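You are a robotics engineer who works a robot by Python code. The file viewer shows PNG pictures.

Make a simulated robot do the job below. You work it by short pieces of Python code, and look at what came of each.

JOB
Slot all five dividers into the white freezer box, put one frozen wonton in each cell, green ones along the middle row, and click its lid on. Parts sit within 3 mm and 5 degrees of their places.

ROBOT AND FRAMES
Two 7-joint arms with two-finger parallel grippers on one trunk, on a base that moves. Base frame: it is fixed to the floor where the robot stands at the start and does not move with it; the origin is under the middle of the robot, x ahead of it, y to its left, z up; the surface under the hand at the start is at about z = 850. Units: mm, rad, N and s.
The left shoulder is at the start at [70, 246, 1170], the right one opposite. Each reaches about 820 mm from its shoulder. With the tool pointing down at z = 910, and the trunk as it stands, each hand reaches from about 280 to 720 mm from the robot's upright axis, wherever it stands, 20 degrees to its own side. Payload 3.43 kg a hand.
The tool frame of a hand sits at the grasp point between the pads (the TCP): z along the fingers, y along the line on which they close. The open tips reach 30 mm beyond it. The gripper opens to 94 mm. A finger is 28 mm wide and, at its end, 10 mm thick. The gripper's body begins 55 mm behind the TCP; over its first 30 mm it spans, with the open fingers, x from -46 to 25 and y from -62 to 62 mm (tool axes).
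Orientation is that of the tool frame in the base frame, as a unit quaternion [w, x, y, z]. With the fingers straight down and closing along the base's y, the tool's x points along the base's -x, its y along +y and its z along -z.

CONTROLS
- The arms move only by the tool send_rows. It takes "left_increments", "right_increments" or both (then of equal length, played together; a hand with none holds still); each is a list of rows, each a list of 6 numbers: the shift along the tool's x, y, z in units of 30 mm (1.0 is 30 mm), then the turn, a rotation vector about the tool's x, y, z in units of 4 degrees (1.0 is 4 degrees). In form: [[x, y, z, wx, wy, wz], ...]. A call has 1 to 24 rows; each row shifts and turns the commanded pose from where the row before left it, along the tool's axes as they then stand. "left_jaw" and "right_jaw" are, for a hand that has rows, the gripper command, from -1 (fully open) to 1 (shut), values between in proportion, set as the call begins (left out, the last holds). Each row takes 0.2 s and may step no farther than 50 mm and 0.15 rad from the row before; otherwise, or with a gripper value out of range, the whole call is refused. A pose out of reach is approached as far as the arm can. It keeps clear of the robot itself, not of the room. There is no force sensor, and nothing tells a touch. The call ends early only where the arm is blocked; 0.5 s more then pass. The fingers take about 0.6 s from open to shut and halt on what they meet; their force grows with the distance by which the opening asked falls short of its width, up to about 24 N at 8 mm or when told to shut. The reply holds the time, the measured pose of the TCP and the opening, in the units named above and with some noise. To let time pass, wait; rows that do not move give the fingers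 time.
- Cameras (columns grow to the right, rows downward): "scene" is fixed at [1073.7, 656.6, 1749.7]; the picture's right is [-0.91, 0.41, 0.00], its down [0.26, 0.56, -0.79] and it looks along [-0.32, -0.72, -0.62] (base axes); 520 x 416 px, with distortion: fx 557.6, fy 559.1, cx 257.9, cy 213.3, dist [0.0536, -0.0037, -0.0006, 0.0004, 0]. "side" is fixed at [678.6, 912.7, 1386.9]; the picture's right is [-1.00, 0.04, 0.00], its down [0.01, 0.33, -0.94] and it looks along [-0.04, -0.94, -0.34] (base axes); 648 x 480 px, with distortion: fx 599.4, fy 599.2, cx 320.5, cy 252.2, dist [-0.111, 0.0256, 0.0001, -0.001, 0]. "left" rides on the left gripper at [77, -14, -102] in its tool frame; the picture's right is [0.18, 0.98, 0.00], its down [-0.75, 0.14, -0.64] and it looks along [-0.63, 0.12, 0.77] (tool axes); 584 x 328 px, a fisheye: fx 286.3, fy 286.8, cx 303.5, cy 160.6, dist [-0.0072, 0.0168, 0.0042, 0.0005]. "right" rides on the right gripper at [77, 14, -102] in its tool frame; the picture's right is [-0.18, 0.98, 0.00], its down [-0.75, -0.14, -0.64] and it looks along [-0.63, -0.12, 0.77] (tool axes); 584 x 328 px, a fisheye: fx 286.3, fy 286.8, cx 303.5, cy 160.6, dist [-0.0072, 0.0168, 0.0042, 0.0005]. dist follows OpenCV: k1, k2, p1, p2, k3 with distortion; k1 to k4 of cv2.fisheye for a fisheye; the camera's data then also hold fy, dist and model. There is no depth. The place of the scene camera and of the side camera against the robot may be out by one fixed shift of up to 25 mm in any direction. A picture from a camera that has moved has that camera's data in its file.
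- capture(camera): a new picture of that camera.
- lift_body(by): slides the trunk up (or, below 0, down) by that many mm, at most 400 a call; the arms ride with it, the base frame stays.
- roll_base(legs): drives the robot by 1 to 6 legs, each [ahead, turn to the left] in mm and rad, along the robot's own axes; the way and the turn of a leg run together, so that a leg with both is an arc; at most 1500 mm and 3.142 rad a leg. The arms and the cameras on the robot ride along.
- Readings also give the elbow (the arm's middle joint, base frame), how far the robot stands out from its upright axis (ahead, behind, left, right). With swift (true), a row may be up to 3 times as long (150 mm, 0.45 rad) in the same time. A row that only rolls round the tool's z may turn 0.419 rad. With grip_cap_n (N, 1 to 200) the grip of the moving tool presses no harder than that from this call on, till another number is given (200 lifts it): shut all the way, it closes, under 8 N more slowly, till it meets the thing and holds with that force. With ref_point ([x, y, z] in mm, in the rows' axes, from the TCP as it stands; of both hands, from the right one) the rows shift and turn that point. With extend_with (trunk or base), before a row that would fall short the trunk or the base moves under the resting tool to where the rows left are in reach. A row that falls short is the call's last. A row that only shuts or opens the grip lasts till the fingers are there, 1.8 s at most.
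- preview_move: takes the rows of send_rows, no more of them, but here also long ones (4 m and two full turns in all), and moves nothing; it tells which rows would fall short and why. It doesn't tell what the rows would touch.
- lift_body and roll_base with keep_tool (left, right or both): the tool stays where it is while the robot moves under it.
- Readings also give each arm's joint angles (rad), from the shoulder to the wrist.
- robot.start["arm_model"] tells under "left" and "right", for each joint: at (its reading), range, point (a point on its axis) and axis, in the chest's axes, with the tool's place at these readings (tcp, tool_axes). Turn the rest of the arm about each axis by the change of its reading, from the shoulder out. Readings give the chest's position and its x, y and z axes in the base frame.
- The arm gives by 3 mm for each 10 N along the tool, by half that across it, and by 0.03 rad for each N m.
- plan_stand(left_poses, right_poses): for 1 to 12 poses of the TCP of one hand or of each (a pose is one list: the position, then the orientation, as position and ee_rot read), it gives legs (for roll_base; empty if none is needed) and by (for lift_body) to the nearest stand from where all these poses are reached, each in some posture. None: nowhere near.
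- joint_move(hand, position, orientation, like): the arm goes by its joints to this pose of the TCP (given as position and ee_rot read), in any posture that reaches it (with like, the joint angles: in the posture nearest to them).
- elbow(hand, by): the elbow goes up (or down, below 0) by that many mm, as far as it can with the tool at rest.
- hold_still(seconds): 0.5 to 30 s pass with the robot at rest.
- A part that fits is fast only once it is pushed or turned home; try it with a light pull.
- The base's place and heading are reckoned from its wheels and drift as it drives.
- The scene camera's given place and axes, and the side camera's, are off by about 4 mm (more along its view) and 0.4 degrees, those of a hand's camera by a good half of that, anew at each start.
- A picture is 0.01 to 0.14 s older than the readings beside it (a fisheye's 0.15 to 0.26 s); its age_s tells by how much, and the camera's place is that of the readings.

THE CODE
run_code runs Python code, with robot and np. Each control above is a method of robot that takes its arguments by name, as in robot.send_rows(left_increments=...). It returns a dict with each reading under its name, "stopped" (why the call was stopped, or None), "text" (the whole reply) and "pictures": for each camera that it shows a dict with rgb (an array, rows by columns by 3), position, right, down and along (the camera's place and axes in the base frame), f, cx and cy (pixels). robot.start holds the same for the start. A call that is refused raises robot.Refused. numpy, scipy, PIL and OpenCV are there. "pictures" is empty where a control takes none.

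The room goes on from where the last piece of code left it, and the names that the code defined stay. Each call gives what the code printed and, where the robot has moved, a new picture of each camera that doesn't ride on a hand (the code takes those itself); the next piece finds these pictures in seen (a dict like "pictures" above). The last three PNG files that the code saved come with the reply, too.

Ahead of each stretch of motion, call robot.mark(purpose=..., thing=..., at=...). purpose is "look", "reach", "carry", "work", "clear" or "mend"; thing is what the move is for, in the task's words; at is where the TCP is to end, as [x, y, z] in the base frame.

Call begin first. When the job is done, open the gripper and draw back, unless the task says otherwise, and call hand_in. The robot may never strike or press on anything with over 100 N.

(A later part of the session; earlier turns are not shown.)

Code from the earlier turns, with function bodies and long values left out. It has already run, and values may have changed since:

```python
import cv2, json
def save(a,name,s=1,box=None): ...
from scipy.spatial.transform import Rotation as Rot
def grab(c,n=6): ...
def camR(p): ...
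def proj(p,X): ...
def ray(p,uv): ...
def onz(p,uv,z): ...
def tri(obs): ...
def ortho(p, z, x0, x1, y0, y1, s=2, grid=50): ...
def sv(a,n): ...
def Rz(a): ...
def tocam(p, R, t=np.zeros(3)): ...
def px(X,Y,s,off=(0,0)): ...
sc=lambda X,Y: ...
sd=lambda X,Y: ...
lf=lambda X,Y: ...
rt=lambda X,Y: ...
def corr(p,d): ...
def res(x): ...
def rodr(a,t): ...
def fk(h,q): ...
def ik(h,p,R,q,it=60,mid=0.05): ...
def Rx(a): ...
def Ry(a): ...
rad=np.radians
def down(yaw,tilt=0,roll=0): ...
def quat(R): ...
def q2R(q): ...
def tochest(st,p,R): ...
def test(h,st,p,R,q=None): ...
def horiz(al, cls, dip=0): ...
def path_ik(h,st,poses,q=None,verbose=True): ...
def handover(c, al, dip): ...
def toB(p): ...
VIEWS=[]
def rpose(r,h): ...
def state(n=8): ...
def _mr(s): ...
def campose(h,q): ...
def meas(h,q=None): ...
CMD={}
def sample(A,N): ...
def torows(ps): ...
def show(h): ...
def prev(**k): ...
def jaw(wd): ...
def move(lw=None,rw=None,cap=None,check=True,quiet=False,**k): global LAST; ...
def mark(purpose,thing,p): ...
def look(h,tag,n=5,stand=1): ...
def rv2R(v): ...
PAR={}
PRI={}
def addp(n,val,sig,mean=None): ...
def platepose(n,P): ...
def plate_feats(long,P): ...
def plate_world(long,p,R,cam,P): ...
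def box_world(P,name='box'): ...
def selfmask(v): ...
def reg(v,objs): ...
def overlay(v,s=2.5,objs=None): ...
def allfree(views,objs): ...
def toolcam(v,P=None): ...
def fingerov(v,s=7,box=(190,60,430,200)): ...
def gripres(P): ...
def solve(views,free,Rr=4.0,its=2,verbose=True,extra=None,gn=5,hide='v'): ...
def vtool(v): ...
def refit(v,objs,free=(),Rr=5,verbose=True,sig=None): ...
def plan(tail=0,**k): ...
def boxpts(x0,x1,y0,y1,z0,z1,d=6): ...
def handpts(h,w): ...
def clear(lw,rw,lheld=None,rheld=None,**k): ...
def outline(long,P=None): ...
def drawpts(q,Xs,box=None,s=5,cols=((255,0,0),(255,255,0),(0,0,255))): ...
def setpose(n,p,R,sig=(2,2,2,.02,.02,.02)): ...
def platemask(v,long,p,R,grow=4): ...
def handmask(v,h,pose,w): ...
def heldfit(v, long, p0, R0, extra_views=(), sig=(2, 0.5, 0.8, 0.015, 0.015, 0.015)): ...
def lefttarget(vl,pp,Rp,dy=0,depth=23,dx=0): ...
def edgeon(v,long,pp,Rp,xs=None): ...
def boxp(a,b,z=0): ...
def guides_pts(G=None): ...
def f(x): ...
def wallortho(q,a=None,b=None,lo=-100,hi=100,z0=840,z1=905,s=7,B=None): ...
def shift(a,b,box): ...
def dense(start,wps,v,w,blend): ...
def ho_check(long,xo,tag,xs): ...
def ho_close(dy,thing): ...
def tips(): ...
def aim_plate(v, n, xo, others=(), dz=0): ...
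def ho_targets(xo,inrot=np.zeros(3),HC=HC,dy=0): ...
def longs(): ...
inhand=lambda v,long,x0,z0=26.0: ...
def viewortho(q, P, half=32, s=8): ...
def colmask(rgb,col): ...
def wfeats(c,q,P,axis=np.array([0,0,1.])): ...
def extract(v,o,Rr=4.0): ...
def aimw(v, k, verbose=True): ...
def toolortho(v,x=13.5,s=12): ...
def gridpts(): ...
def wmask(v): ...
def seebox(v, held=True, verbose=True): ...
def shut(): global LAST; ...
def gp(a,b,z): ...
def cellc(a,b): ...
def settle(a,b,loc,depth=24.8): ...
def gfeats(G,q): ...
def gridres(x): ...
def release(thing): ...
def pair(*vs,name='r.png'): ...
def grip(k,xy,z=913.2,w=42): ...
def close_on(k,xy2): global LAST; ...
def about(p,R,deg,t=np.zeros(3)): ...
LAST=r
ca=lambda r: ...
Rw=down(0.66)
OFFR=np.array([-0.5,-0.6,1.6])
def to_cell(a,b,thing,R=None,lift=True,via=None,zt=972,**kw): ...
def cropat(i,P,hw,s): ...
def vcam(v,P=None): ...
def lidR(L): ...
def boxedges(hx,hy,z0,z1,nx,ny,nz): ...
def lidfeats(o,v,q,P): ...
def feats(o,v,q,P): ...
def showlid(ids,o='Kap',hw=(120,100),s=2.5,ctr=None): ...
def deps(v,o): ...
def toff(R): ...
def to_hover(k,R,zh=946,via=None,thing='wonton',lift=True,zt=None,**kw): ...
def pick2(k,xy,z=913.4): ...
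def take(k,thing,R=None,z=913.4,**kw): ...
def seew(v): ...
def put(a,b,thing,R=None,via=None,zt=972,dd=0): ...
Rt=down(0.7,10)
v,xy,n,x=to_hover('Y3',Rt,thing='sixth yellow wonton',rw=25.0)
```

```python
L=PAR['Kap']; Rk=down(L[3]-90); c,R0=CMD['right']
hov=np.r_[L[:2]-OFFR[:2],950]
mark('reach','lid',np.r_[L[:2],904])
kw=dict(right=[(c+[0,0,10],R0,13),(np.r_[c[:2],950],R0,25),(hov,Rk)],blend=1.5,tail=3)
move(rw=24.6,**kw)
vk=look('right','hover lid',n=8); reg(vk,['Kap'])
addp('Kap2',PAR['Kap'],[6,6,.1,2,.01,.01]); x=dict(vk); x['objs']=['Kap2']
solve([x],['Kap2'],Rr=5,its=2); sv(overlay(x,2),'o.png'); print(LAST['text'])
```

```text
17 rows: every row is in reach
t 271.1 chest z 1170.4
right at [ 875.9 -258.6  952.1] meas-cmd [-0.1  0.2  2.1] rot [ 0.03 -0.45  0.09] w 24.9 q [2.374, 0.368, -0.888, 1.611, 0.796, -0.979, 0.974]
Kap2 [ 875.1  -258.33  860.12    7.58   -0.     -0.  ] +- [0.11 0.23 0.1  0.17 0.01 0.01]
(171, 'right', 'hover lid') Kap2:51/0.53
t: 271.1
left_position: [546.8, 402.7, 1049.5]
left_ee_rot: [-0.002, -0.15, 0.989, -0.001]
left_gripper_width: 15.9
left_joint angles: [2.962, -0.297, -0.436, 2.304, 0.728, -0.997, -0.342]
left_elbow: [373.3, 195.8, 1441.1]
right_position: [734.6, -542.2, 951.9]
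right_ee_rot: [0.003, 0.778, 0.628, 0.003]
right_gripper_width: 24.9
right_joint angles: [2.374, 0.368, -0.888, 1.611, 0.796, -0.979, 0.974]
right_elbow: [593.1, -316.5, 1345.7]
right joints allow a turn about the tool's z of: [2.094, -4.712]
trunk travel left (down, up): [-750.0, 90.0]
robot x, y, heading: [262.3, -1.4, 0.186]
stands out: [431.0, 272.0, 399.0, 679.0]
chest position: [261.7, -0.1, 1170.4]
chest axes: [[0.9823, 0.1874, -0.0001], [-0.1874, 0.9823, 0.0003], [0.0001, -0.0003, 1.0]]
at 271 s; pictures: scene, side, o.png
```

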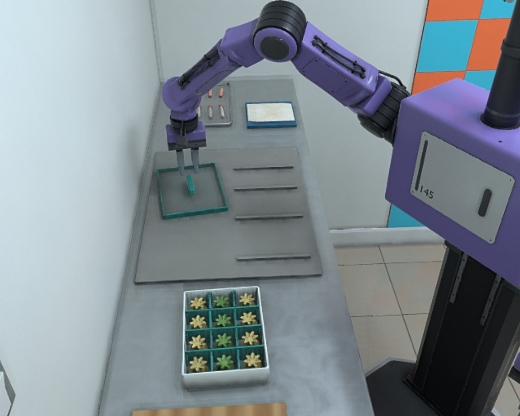

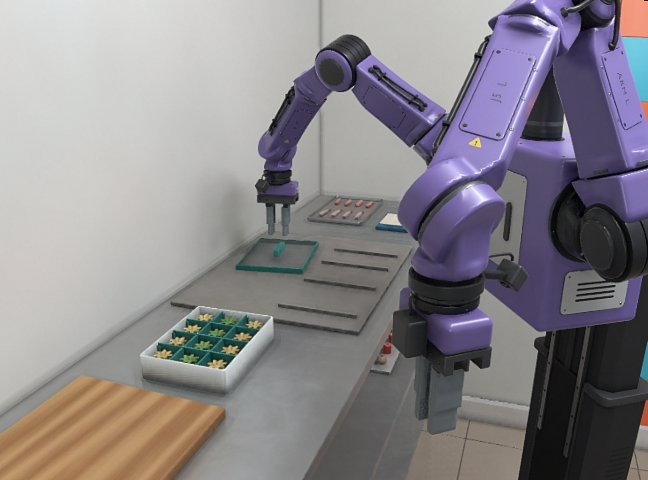

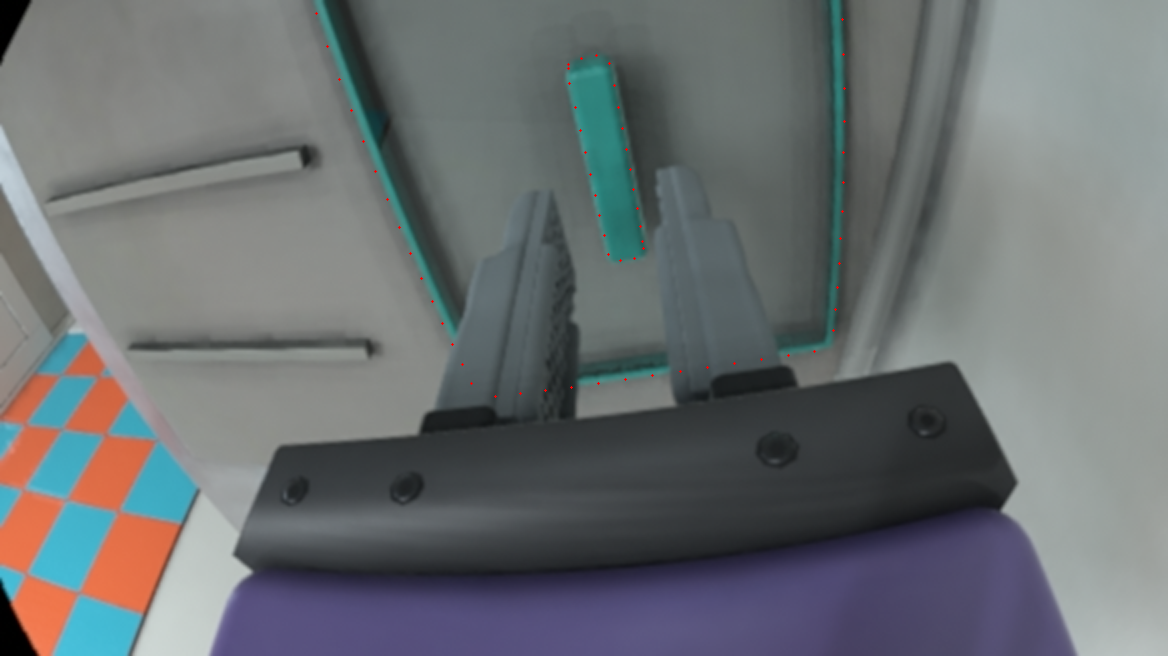

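```python
vs=look('scene','filled',n=16); vs['id']=len(VIEWS)-1; vs['stand']=3; vs['objs']=['Grid']
vd=look('side','filled',n=16); vd['id']=len(VIEWS)-1; vd['stand']=3; vd['objs']=['Grid']
PAR['Grid']=np.array([804,250.6,.6,895.1]); PRI['Grid']=(PAR['Grid'].copy(),np.array([4,4,.5,1.]))
solve([vs,vd],['Grid'],Rr=3,its=2)
cen=np.array([gp(a,b,885.5) for a in (-50,0,50) for b in (-75,-25,25,75)])
gpts=np.array([gp(a,b,895.1) for a in (-25,25) for b in np.arange(-96,97,8)]+[gp(a,b,895.1) for b in (-50,0,50) for a in np.arange(-72,73,8)])
sv(drawpts(vcam(vs),[cen,gpts],(172,278,280,396),9),'a.png'); sv(drawpts(vcam(vd),[cen,gpts],(132,296,284,398),8),'b.png')
ids=[6,52,64,120,171]+[i for i,x in enumerate(VIEWS) if x['tag'] in ('hover G4','around G4','hover Y2','around Y2','hover Y3','around Y3','hover Y8','around Y8','hover Y7','around G3','hover G3')]
LV=[]
for i in ids:
    x=dict(VIEWS[i]); x['objs']=['Kap']; x.pop('mask',None); x.pop(('sil','Kap'),None); LV.append(x)
obs=solve(LV,['Kap','lidd']+['v%d'%x['id'] for x in LV],Rr=3,its=2)
```

```text
Grid [803.46 248.66   0.63 895.92] +- [0.17 0.29 0.11 0.23]
(172, 'scene', 'filled') Grid:213/0.28
(173, 'side', 'filled') Grid:199/0.46
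Kap [ 875.64 -258.87  860.03    7.77   -0.     -0.  ] +- [0.21 0.24 0.09 0.05 0.01 0.01]
lidd [164.28 213.73  13.13  12.28  67.56  15.16] +- [0.27 0.42 0.19 0.13 0.36 0.17]
(6, 'right', 'L1hover') Kap:38/0.08
(52, 'right', 'S1down') Kap:51/0.18
(64, 'right', 'S2hover') Kap:44/0.19
(120, 'right', 'around Y1') Kap:41/0.09
(171, 'right', 'hover lid') Kap:51/0.22
(131, 'right', 'hover G3') Kap:27/0.09
(132, 'right', 'around G3') Kap:24/0.10
(139, 'right', 'hover G4') Kap:53/0.13
(140, 'right', 'around G4') Kap:30/0.08
(147, 'right', 'hover Y2') Kap:26/0.09
(148, 'right', 'around Y2') Kap:23/0.10
(153, 'right', 'hover Y3') Kap:44/0.10
(154, 'right', 'around Y3') Kap:31/0.10
(159, 'right', 'hover Y7') Kap:13/0.09
(165, 'right', 'hover Y8') Kap:54/0.09
(166, 'right', 'around Y8') Kap:41/0.09
at 271 s; pictures: a.png, b.png
```

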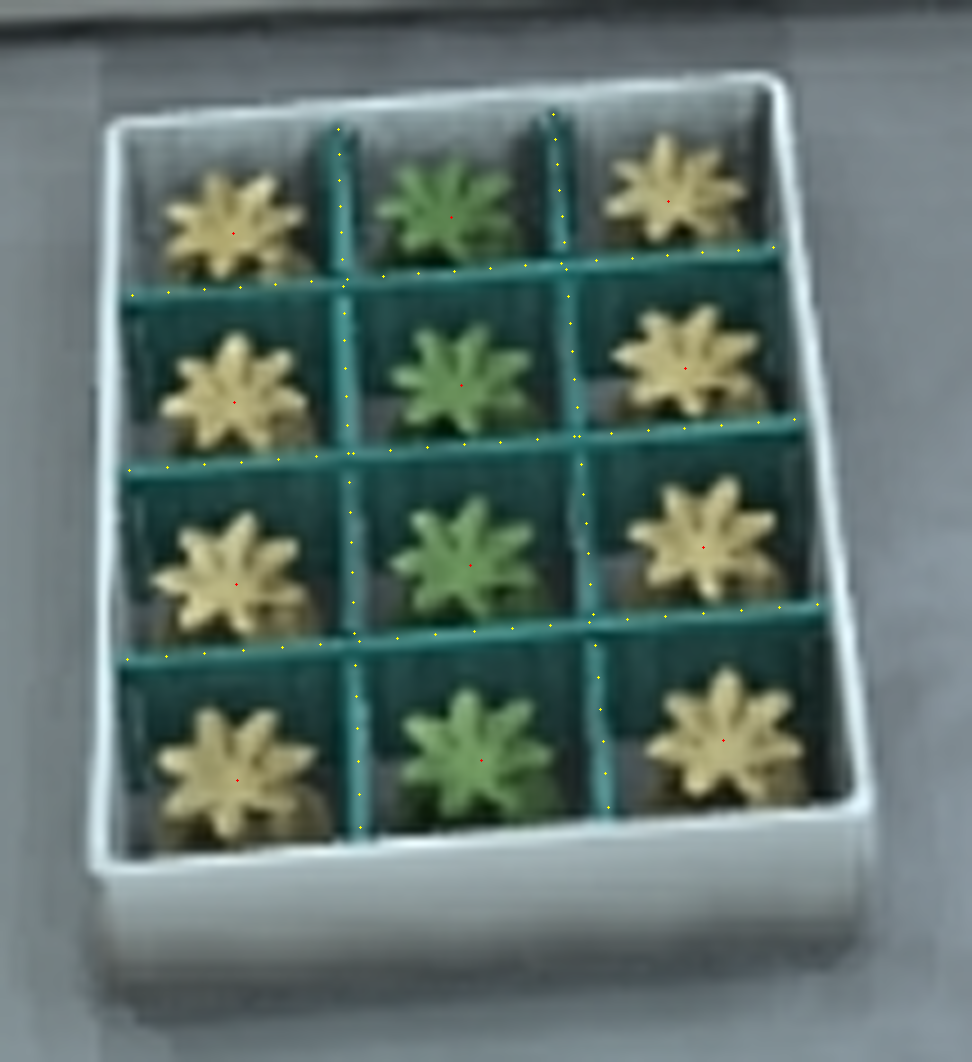

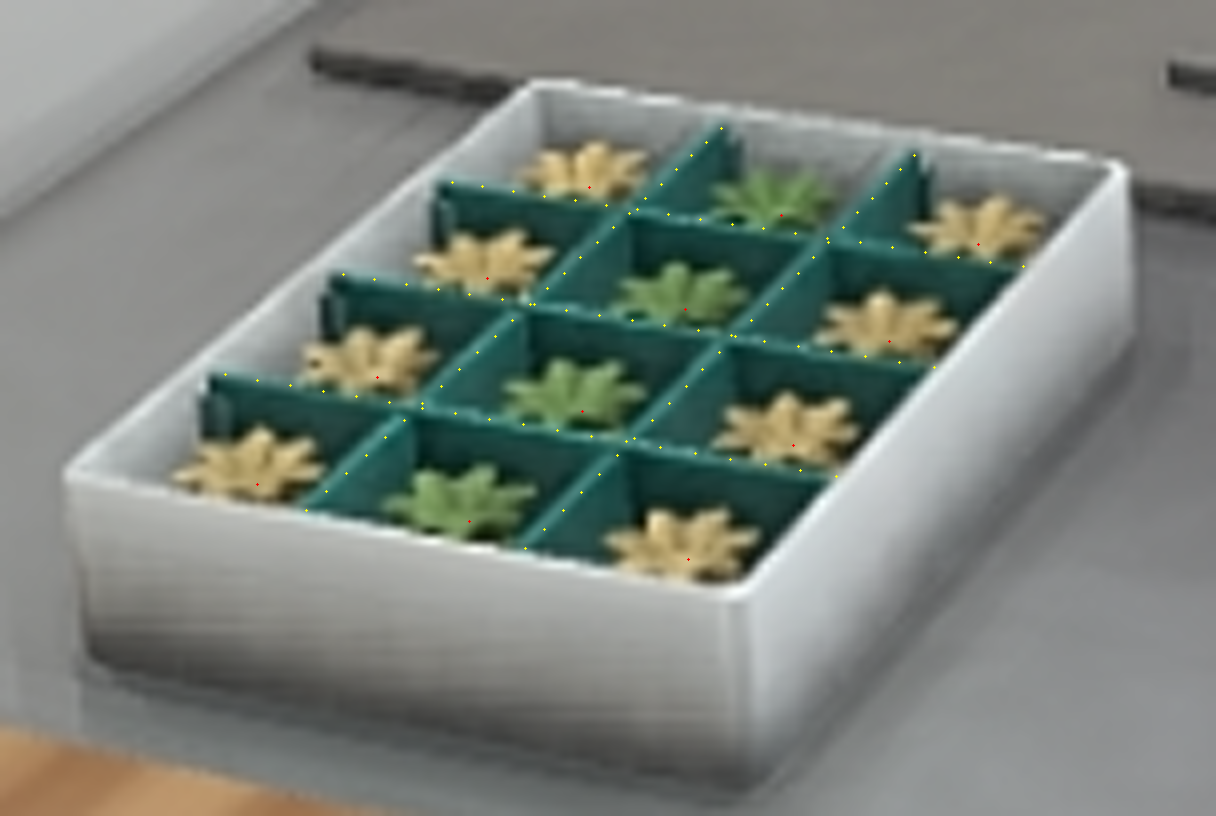

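```python
c,R=CMD['right']; Rk=Ry(rad(.3))@down(7.7-90)
tgt=np.r_[c[:2]+[-0.4,0.0],902.8]
move(right=[(np.r_[tgt[:2],925],Rk,16),(tgt,Rk,11)],rw=32,blend=1.2,tail=2,check=False)
vk2=look('right','around handle',n=8); reg(vk2,['Kap'])
addp('Kap2',PAR['Kap'],[6,6,1,2,.01,.01]); x=dict(vk2); x['objs']=['Kap2']
solve([x],['Kap2'],Rr=5,its=2); sv(overlay(x,2),'o.png')
p,R=vtool(vk2); print('lid in tool',R.T@(PAR['Kap2'][:3]-p),Rot.from_matrix(R.T@lidR(PAR['Kap2'])).as_euler('zyx',degrees=True))
```

```text
t 272.6 chest z 1170.4
right at [ 876.5 -258.8  904.7] meas-cmd [0.9 0.  1.9] rot [ 0.04 -0.2   0.08] w 31.9 q [2.279, 0.438, -0.82, 1.58, 0.794, -0.888, 0.935]
Kap2 [ 876.38 -258.9   859.47    7.72   -0.     -0.  ] +- [0.09 0.21 0.16 0.14 0.01 0.01]
(174, 'right', 'around handle') Kap2:40/0.20
lid in tool [-0.14 -0.04 45.2 ] [-90.07   0.06 179.9 ]
at 273 s; pictures: scene, side, o.png
```

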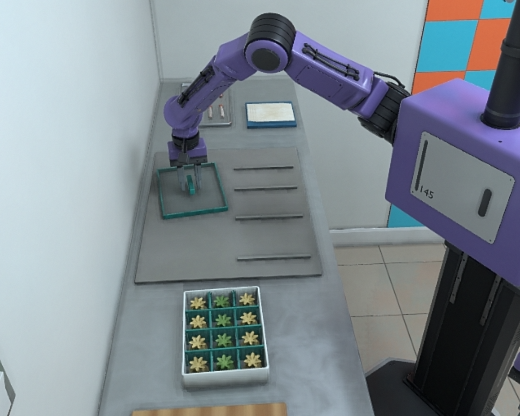

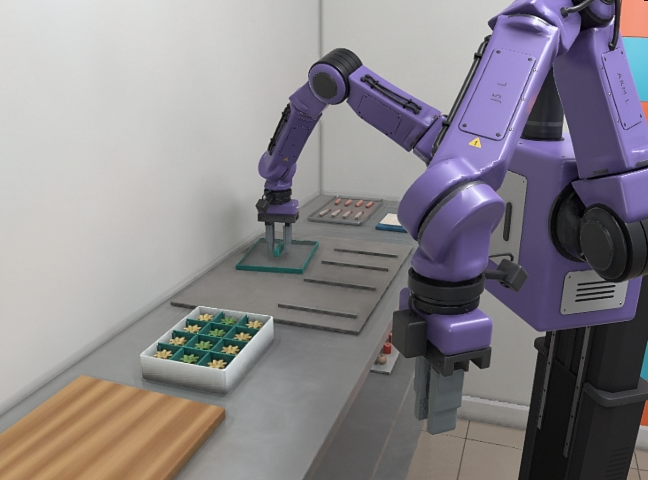

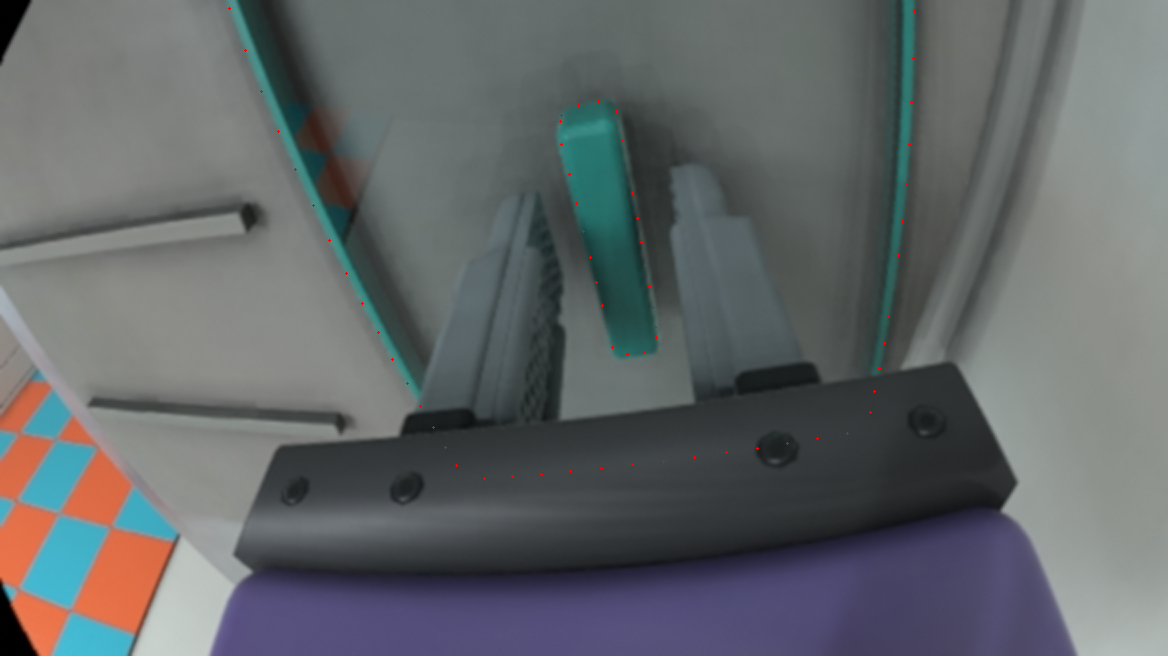

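```python
r=robot.send_rows(right_increments=[[0]*6],right_jaw=1,grip_cap_n=200); LAST=r; print(r['t'],r['right_gripper_width'],r['stopped'])
def lidin(v,free_tilt=True,verbose=True,guess=None):
    # pose of the held lid in the tool frame
    reg(v,['Kap2']); p,R=vtool(v); t,Rl=guess or LIDIN
    Rw_=R@Rl; e=Rot.from_matrix(Rw_).as_euler('ZYX',degrees=True)
    addp('Kap2',np.r_[p+R@t,e[0],e[2],e[1]],[3,3,2,1]+([2,2] if free_tilt else [.01,.01])); x=dict(v); x['objs']=['Kap2']; x.pop(('sil','Kap2'),None)
    solve([x],['Kap2'],Rr=4,its=2,verbose=verbose); K=PAR['Kap2']; t=R.T@(K[:3]-p); Rl=R.T@lidR(K)
    print('lid in tool',t.round(2),(Rot.from_matrix(Rl@LID0.T).as_rotvec()*57.3).round(2)); return t,Rl,x
LID0=down(-90).T@np.eye(3); LIDIN=(np.array([0,0,45.2]),LID0)
vk3=look('right','handle held',n=8)
t_,Rl_,x=lidin(vk2); t_,Rl_,x=lidin(vk3); sv(overlay(x,2),'o.png')
```

```text
273.2 13.3 None
Kap2 [ 876.22 -260.02  859.6     7.81   -0.22   -0.57] +- [0.08 0.29 0.17 0.14 0.24 0.14]
(174, 'right', 'around handle') Kap2:40/0.09
lid in tool [-1.22 -0.35 45.06] [-0.66 -0.28 -0.03]
Kap2 [ 875.93 -258.99  859.81    7.74   -0.2    -0.55] +- [0.12 0.24 0.16 0.14 0.22 0.18]
(175, 'right', 'handle held') Kap2:31/0.02
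lid in tool [-0.19 -0.41 44.85] [-0.63 -0.25  0.04]
at 273 s; pictures: scene, side, o.png
```

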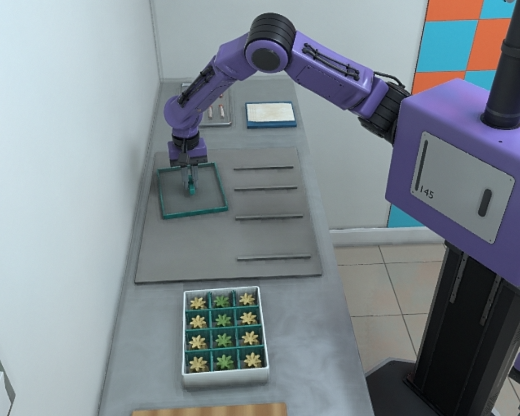

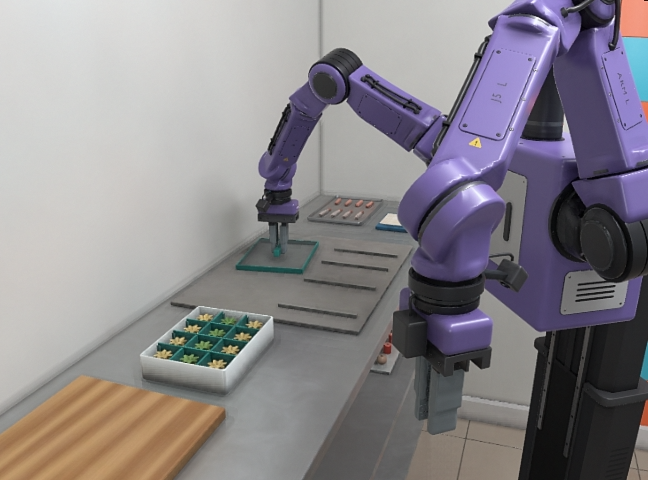

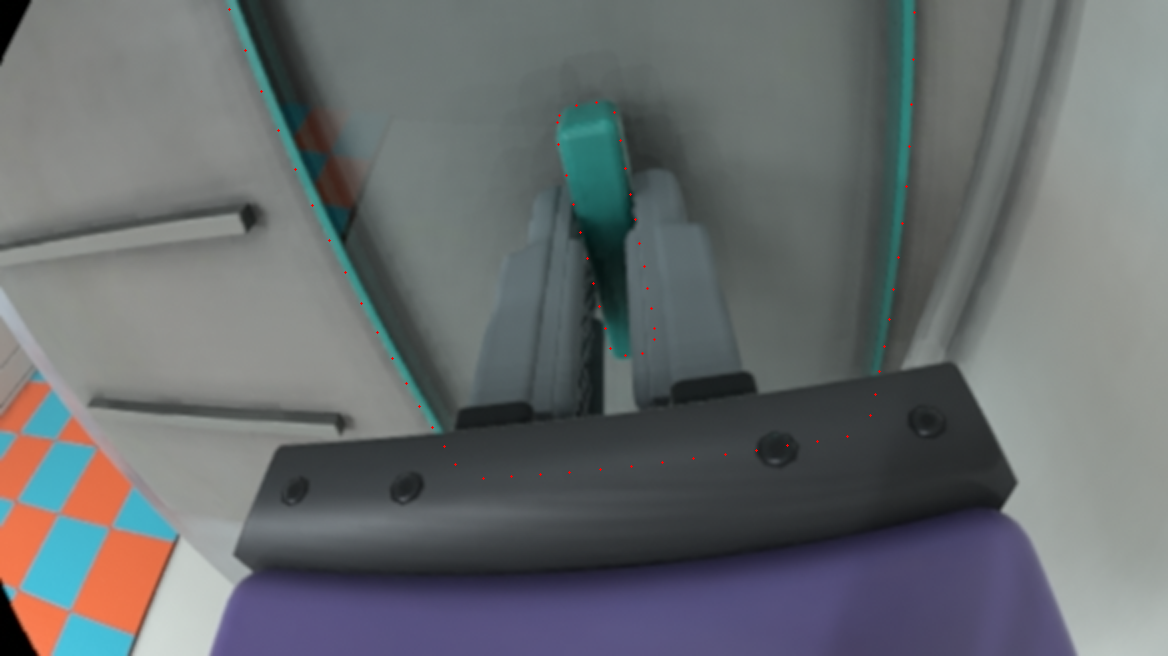

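```python
c,R=CMD['right']; Gb=np.array([803.9,250.6,0.62,895.3]); PAR['Grid']=Gb.copy()
Rb=Ry(rad(.3))@down(Gb[2]-90); hov=np.r_[Gb[:2]-[0.2,0.0],949.3]
mark('carry','lid onto the box',np.r_[Gb[:2],933])
move(right=[(c+[0,0,14],R,12),(np.r_[c[:2],968],R,28),(np.r_[hov[:2],968],Rb,36),(hov,Rb,10)],blend=2,tail=3)
vb=look('right','lid over box',n=10); t_,Rl_,x=lidin(vb)
sv(overlay(x,2),'o.png')
vs=look('scene','lid over',n=12); vs['id']=len(VIEWS)-1; vs['stand']=3
vd=look('side','lid over',n=12); vd['id']=len(VIEWS)-1; vd['stand']=3
save(vs['p']['rgb'],'a.png',8,(165,262,290,396)); save(vd['p']['rgb'],'b.png',7,(125,280,295,400))
```

```text
25 rows: every row is in reach
t 279.0 chest z 1169.5
right at [802.6 251.4 950.4] meas-cmd [-1.1  0.8  1.1] rot [ 0.   -0.27  0.15] w 13.3 q [2.332, -0.255, 0.031, 1.473, 0.468, -0.993, 2.431]
Kap2 [801.98 251.26 905.27   0.73  -0.16  -0.72] +- [0.11 0.24 0.16 0.14 0.22 0.18]
(176, 'right', 'lid over box') Kap2:30/0.08
lid in tool [-0.09 -0.59 45.13] [-0.75 -0.16  0.04]
at 279 s; pictures: scene, side, o.png, a.png, b.png
```

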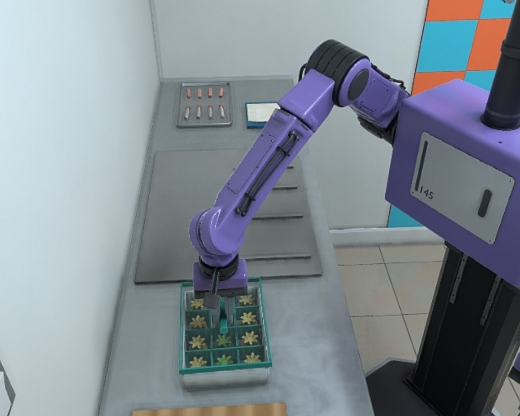

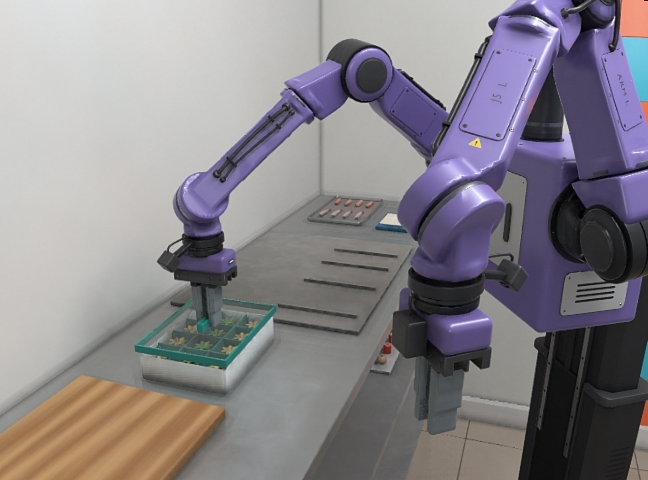

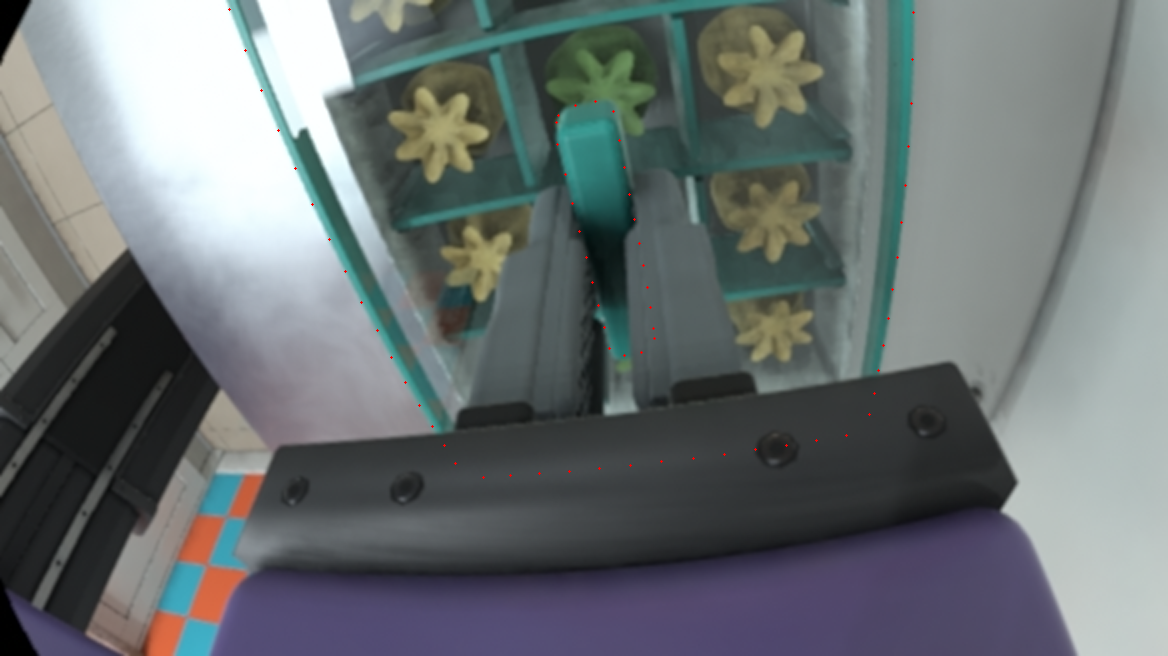

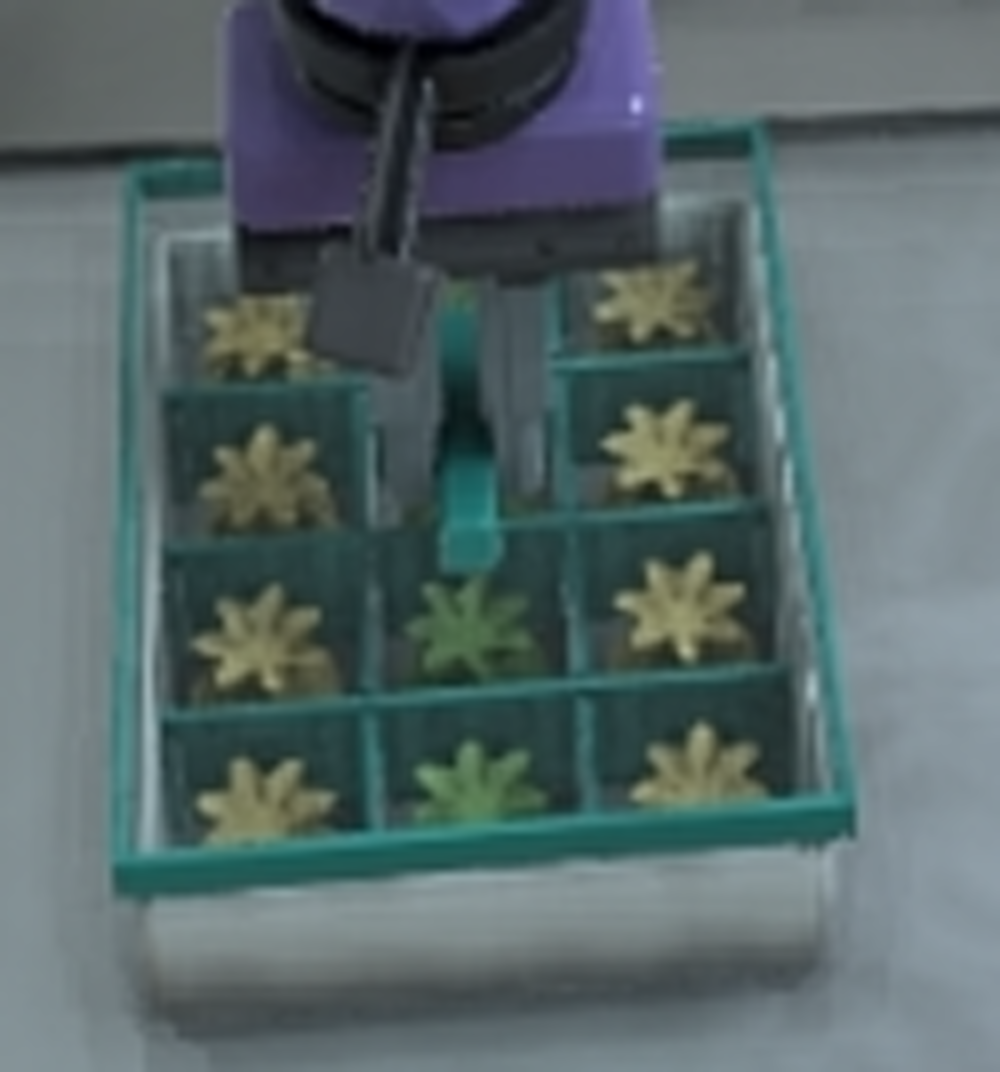

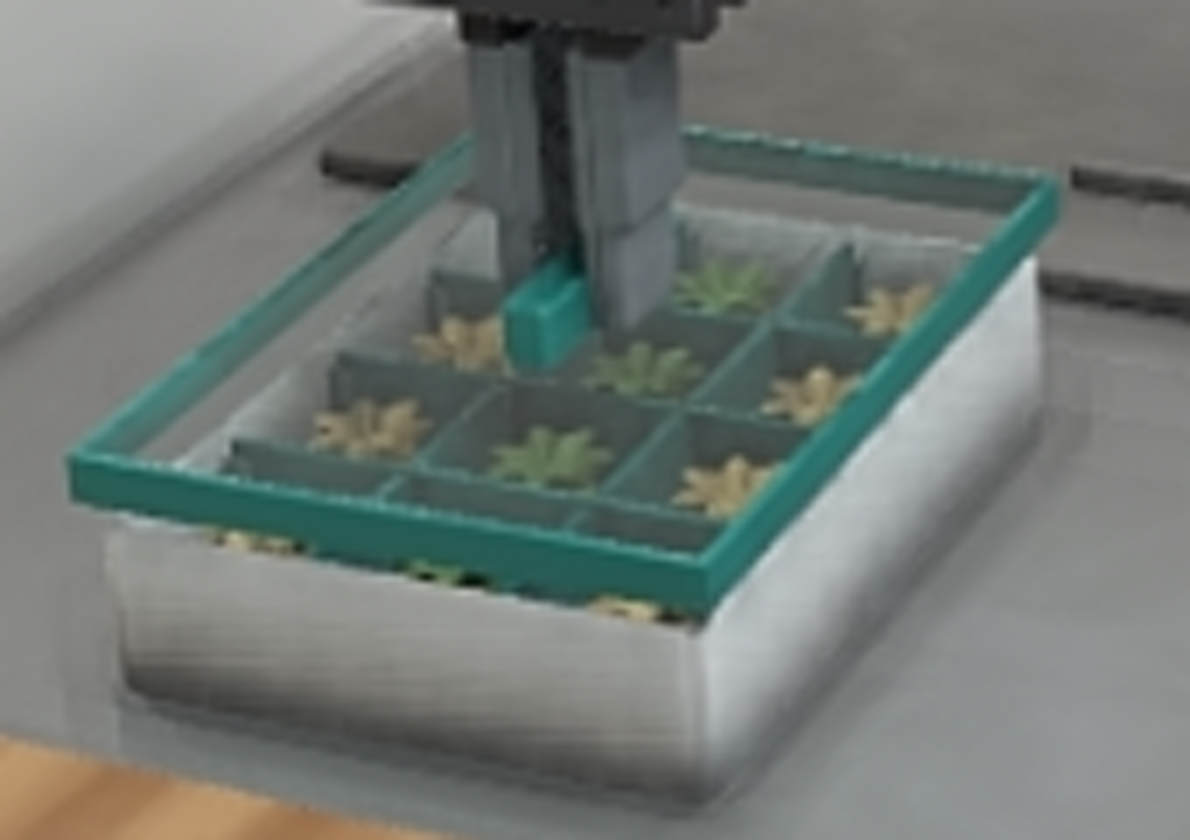

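```python
Kh=PAR['Kap2'].copy()
def lidmask(v,K,pad=3):
    q=vcam(v); m=np.zeros(v['p']['rgb'].shape[:2],np.uint8); A,B,H,ha,hb,hh=PAR['lidd']; R=lidR(K)
    X=np.array([[sx*(ha/2+1),sy*(hb/2+1),z] for sx in(-1,1) for sy in (-1,1) for z in (H,H+hh)])@R.T+K[:3]
    cv2.fillConvexPoly(m,cv2.convexHull(proj(q,X).round().astype(np.int32)),1)
    for s in (-1,1):
        for t in np.arange(-1,1,.1):
            for f in (lambda a,b:[s*(A/2-a),b*B/2],lambda a,b:[b*A/2,s*(B/2-a)]):
                X=np.array([f(a,b)+[z] for a in (0,3) for b in (t,t+.1) for z in (0,H)])@R.T+K[:3]
                if ((X-q['position'])@q['along']).min()>5: cv2.fillConvexPoly(m,cv2.convexHull(proj(q,X).round().astype(np.int32)),1)
    return cv2.dilate(m,np.ones((pad,pad),np.uint8))
def gridthru(v,K):
    x=dict(v); x['objs']=['Grid']; x['mask']=lidmask(v,K); PAR['Grid']=Gb.copy(); PRI['Grid']=(Gb.copy(),np.array([4,4,.5,.7]))
    solve([x],['Grid'],Rr=4,its=2); gridres(x); return PAR['Grid'].copy(),x
Gh,x=gridthru(vb,Kh); sv(overlay(x,2),'o.png')
print('hand cam: lid-box',(Kh[:2]-Gh[:2]).round(2),'yaw',round(Kh[3]-Gh[2],2),'tcp-box',(vtool(vb)[0][:2]-Gh[:2]).round(2))
# fixed cameras: rim only, and lid
def fixlid(views,K0,sig=(4,4,3,1,2,2),masks=None):
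    addp('Kap3',K0,sig); L=[]
    for u in views:
        x=dict(u); x['objs']=['Kap3']; x.pop(('sil','Kap3'),None); L.append(x)
    solve(L,['Kap3'],Rr=3,its=2); return PAR['Kap3'].copy(),L
addp('box',[803.9,250.6,.62,897.8],[4,4,1,1.5]); B2=[dict(VIEWS[i],objs=['box']) for i in (172,173)]
solve(B2,['box'],Rr=3,its=2); Bf=PAR['box'].copy()
Kf,L=fixlid([vs,vd],Kh)
print('fixed cams: lid-box',(Kf[:2]-Bf[:2]).round(2),'gap',round(Kf[2]-Bf[3],2),'yaw',round(Kf[3]-Bf[2],2))
print('on the tray, fixed cams:'); fixlid([VIEWS[137],VIEWS[138]],PAR['Kap']); print(PAR['Kap'])
PAR['Kap3']=Kf
ims=[overlay(L[0],8)[262*8:396*8,165*8:290*8],overlay(L[1],7)[280*7:400*7,125*7:295*7]]; sv(ims[0],'a.png'); sv(ims[1],'b.png')
```

```text
Grid [802.43 250.51   0.61 894.54] +- [0.11 0.11 0.08 0.25]
(176, 'right', 'lid over box') Grid:64/0.17
long 16 med -0.10 mad 0.10; short 38 med 0.00 mad 0.10; rim 10 med -0.70 mad 1.20; 
hand cam: lid-box [-0.45  0.75] yaw 0.11 tcp-box [0.16 0.85]
box [803.26 250.55   0.46 897.94] +- [0.18 0.35 0.14 0.27]
(172, 'scene', 'filled') box:76/0.10
(173, 'side', 'filled') box:76/0.10
Kap3 [803.05 249.89 907.44   0.64  -0.27   0.19] +- [0.24 0.42 0.3  0.17 0.14 0.17]
(177, 'scene', 'lid over') Kap3:75/0.49
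(178, 'side', 'lid over') Kap3:70/0.10
fixed cams: lid-box [-0.21 -0.65] gap 9.49 yaw 0.19
on the tray, fixed cams:
Kap3 [ 875.19 -258.88  861.25    7.48   -0.29   -0.24] +- [0.33 0.88 0.47 0.24 0.19 0.32]
(137, 'scene', 'lid') Kap3:80/0.21
(138, 'side', 'lid') Kap3:68/0.20
[ 875.64 -258.87  860.03    7.77   -0.     -0.  ]
at 279 s; pictures: o.png, a.png, b.png
```

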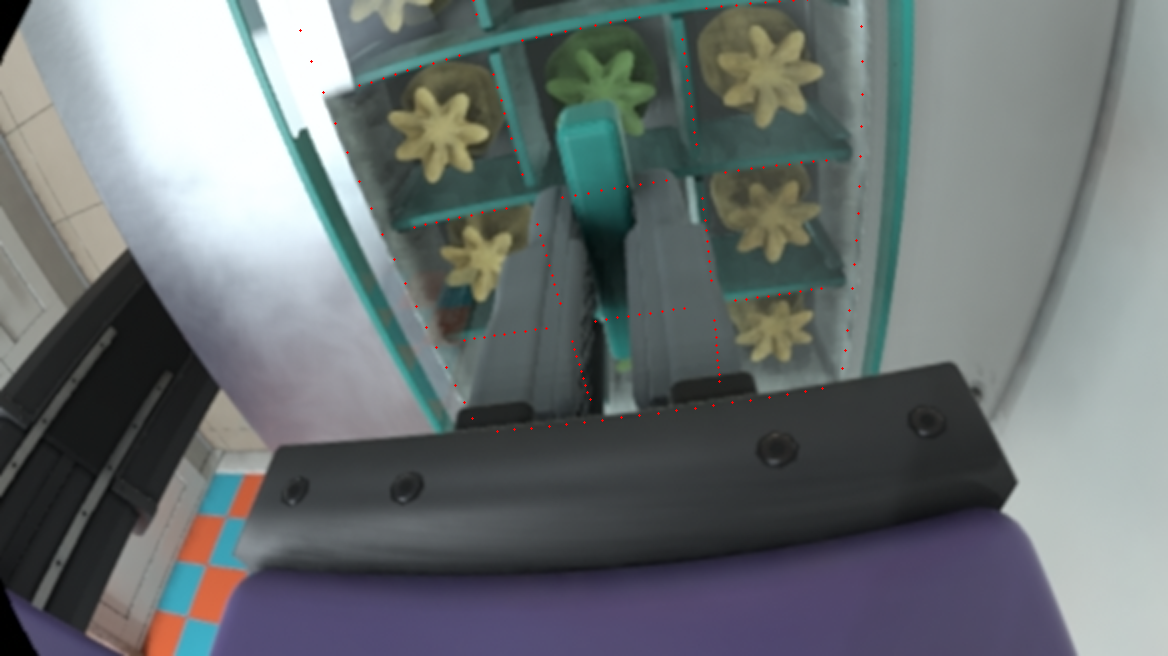

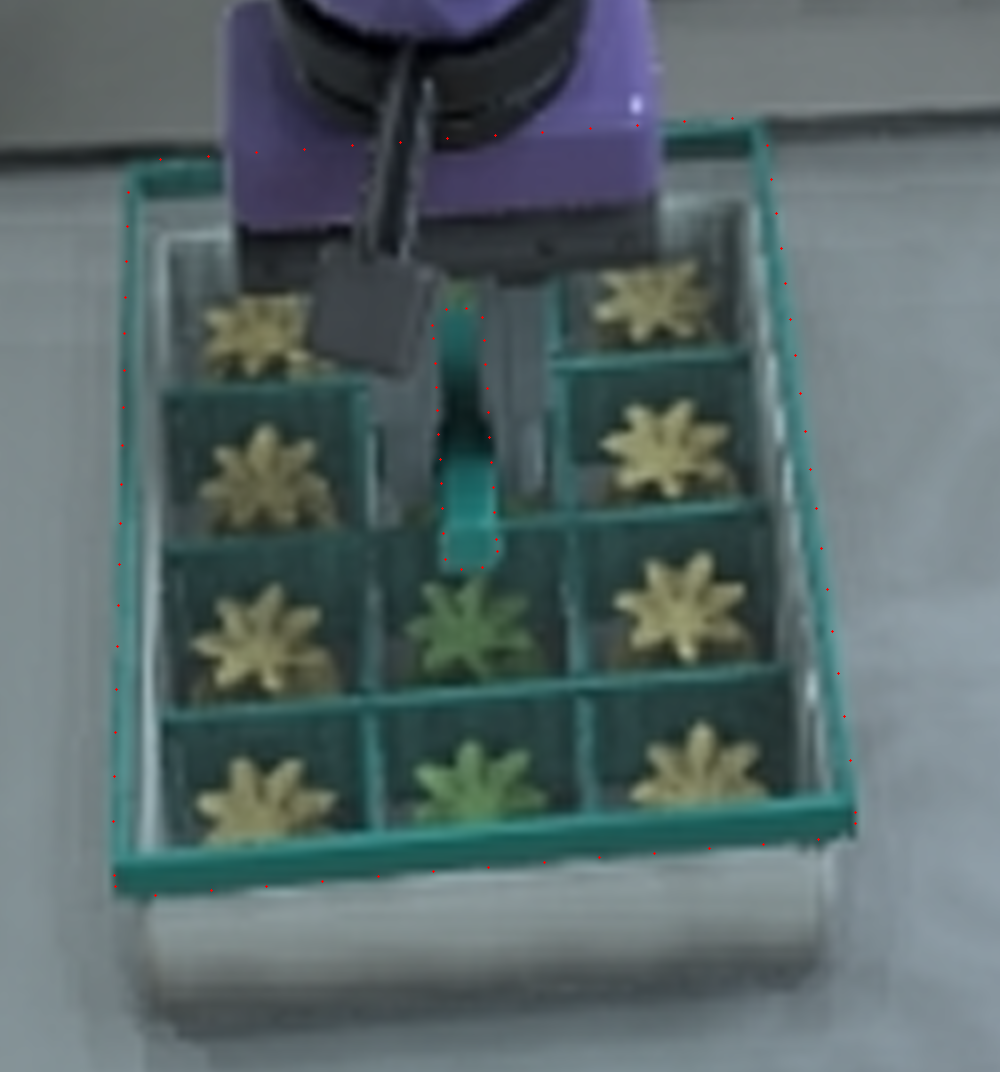

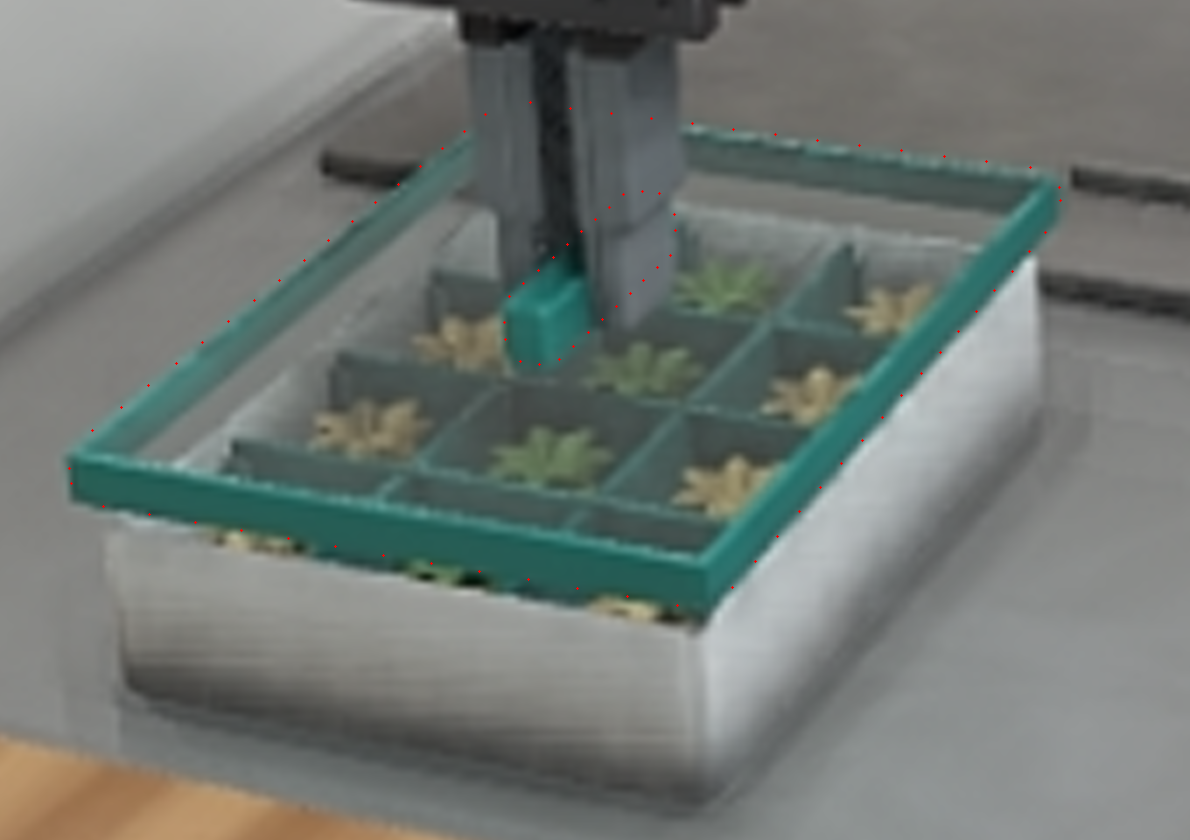

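```python
c,R=CMD['right']; Rb=Rz(rad(-.12))@R
tgt=c+[0.2,-0.2,-14.0]
move(right=[(tgt,Rb,4.5)],blend=1,tail=2,check=False)
def lidstate(tag,sav=True):
    v=look('right',tag,n=10); t_,Rl_,x=lidin(v,verbose=False); K=PAR['Kap2'].copy()
    x=dict(v); x['objs']=['Grid']; x['mask']=lidmask(v,K); PAR['Grid']=Gb.copy(); PRI['Grid']=(Gb.copy(),np.array([4,4,.5,3.]))
    solve([x],['Grid'],Rr=5,its=3,verbose=False); G=PAR['Grid'].copy()
    print('hand cam: lid',K.round(2),'grid',G.round(2),'lid-grid',(K[:3]-G[[0,1,3]]).round(2))
    s_=look('scene',tag,n=12); s_['id']=len(VIEWS)-1; s_['stand']=3
    d_=look('side',tag,n=12); d_['id']=len(VIEWS)-1; d_['stand']=3
    Kf,L=fixlid([s_,d_],K+[.8,-1.,2,0,0,.7])
    if sav:
        sv(overlay(x,2),'o.png'); save(s_['p']['rgb'],'a.png',7,(165,262,290,396)); save(d_['p']['rgb'],'b.png',7,(125,280,295,400))
    return v,s_,d_
S1_=lidstate('lid entering')
```

```text
t 280.6 chest z 1169.5
right at [803.  250.8 937. ] meas-cmd [-0.9  0.4  1.7] rot [ 0.06 -0.11 -0.05] w 13.3 q [2.3, -0.257, 0.026, 1.468, 0.466, -0.962, 2.421]
lid in tool [-0.07 -0.51 45.15] [-0.71 -0.17  0.01]
hand cam: lid [802.39 250.77 891.82   0.44  -0.11  -0.52] grid [802.37 249.76   0.65 894.95] lid-grid [ 0.03  1.01 -3.12]
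Kap3 [803.13 250.66 893.93   0.19  -0.23   0.06] +- [0.24 0.44 0.32 0.18 0.16 0.22]
(180, 'scene', 'lid entering') Kap3:64/0.34
(181, 'side', 'lid entering') Kap3:63/0.18
at 281 s; pictures: scene, side, o.png, a.png, b.png
```

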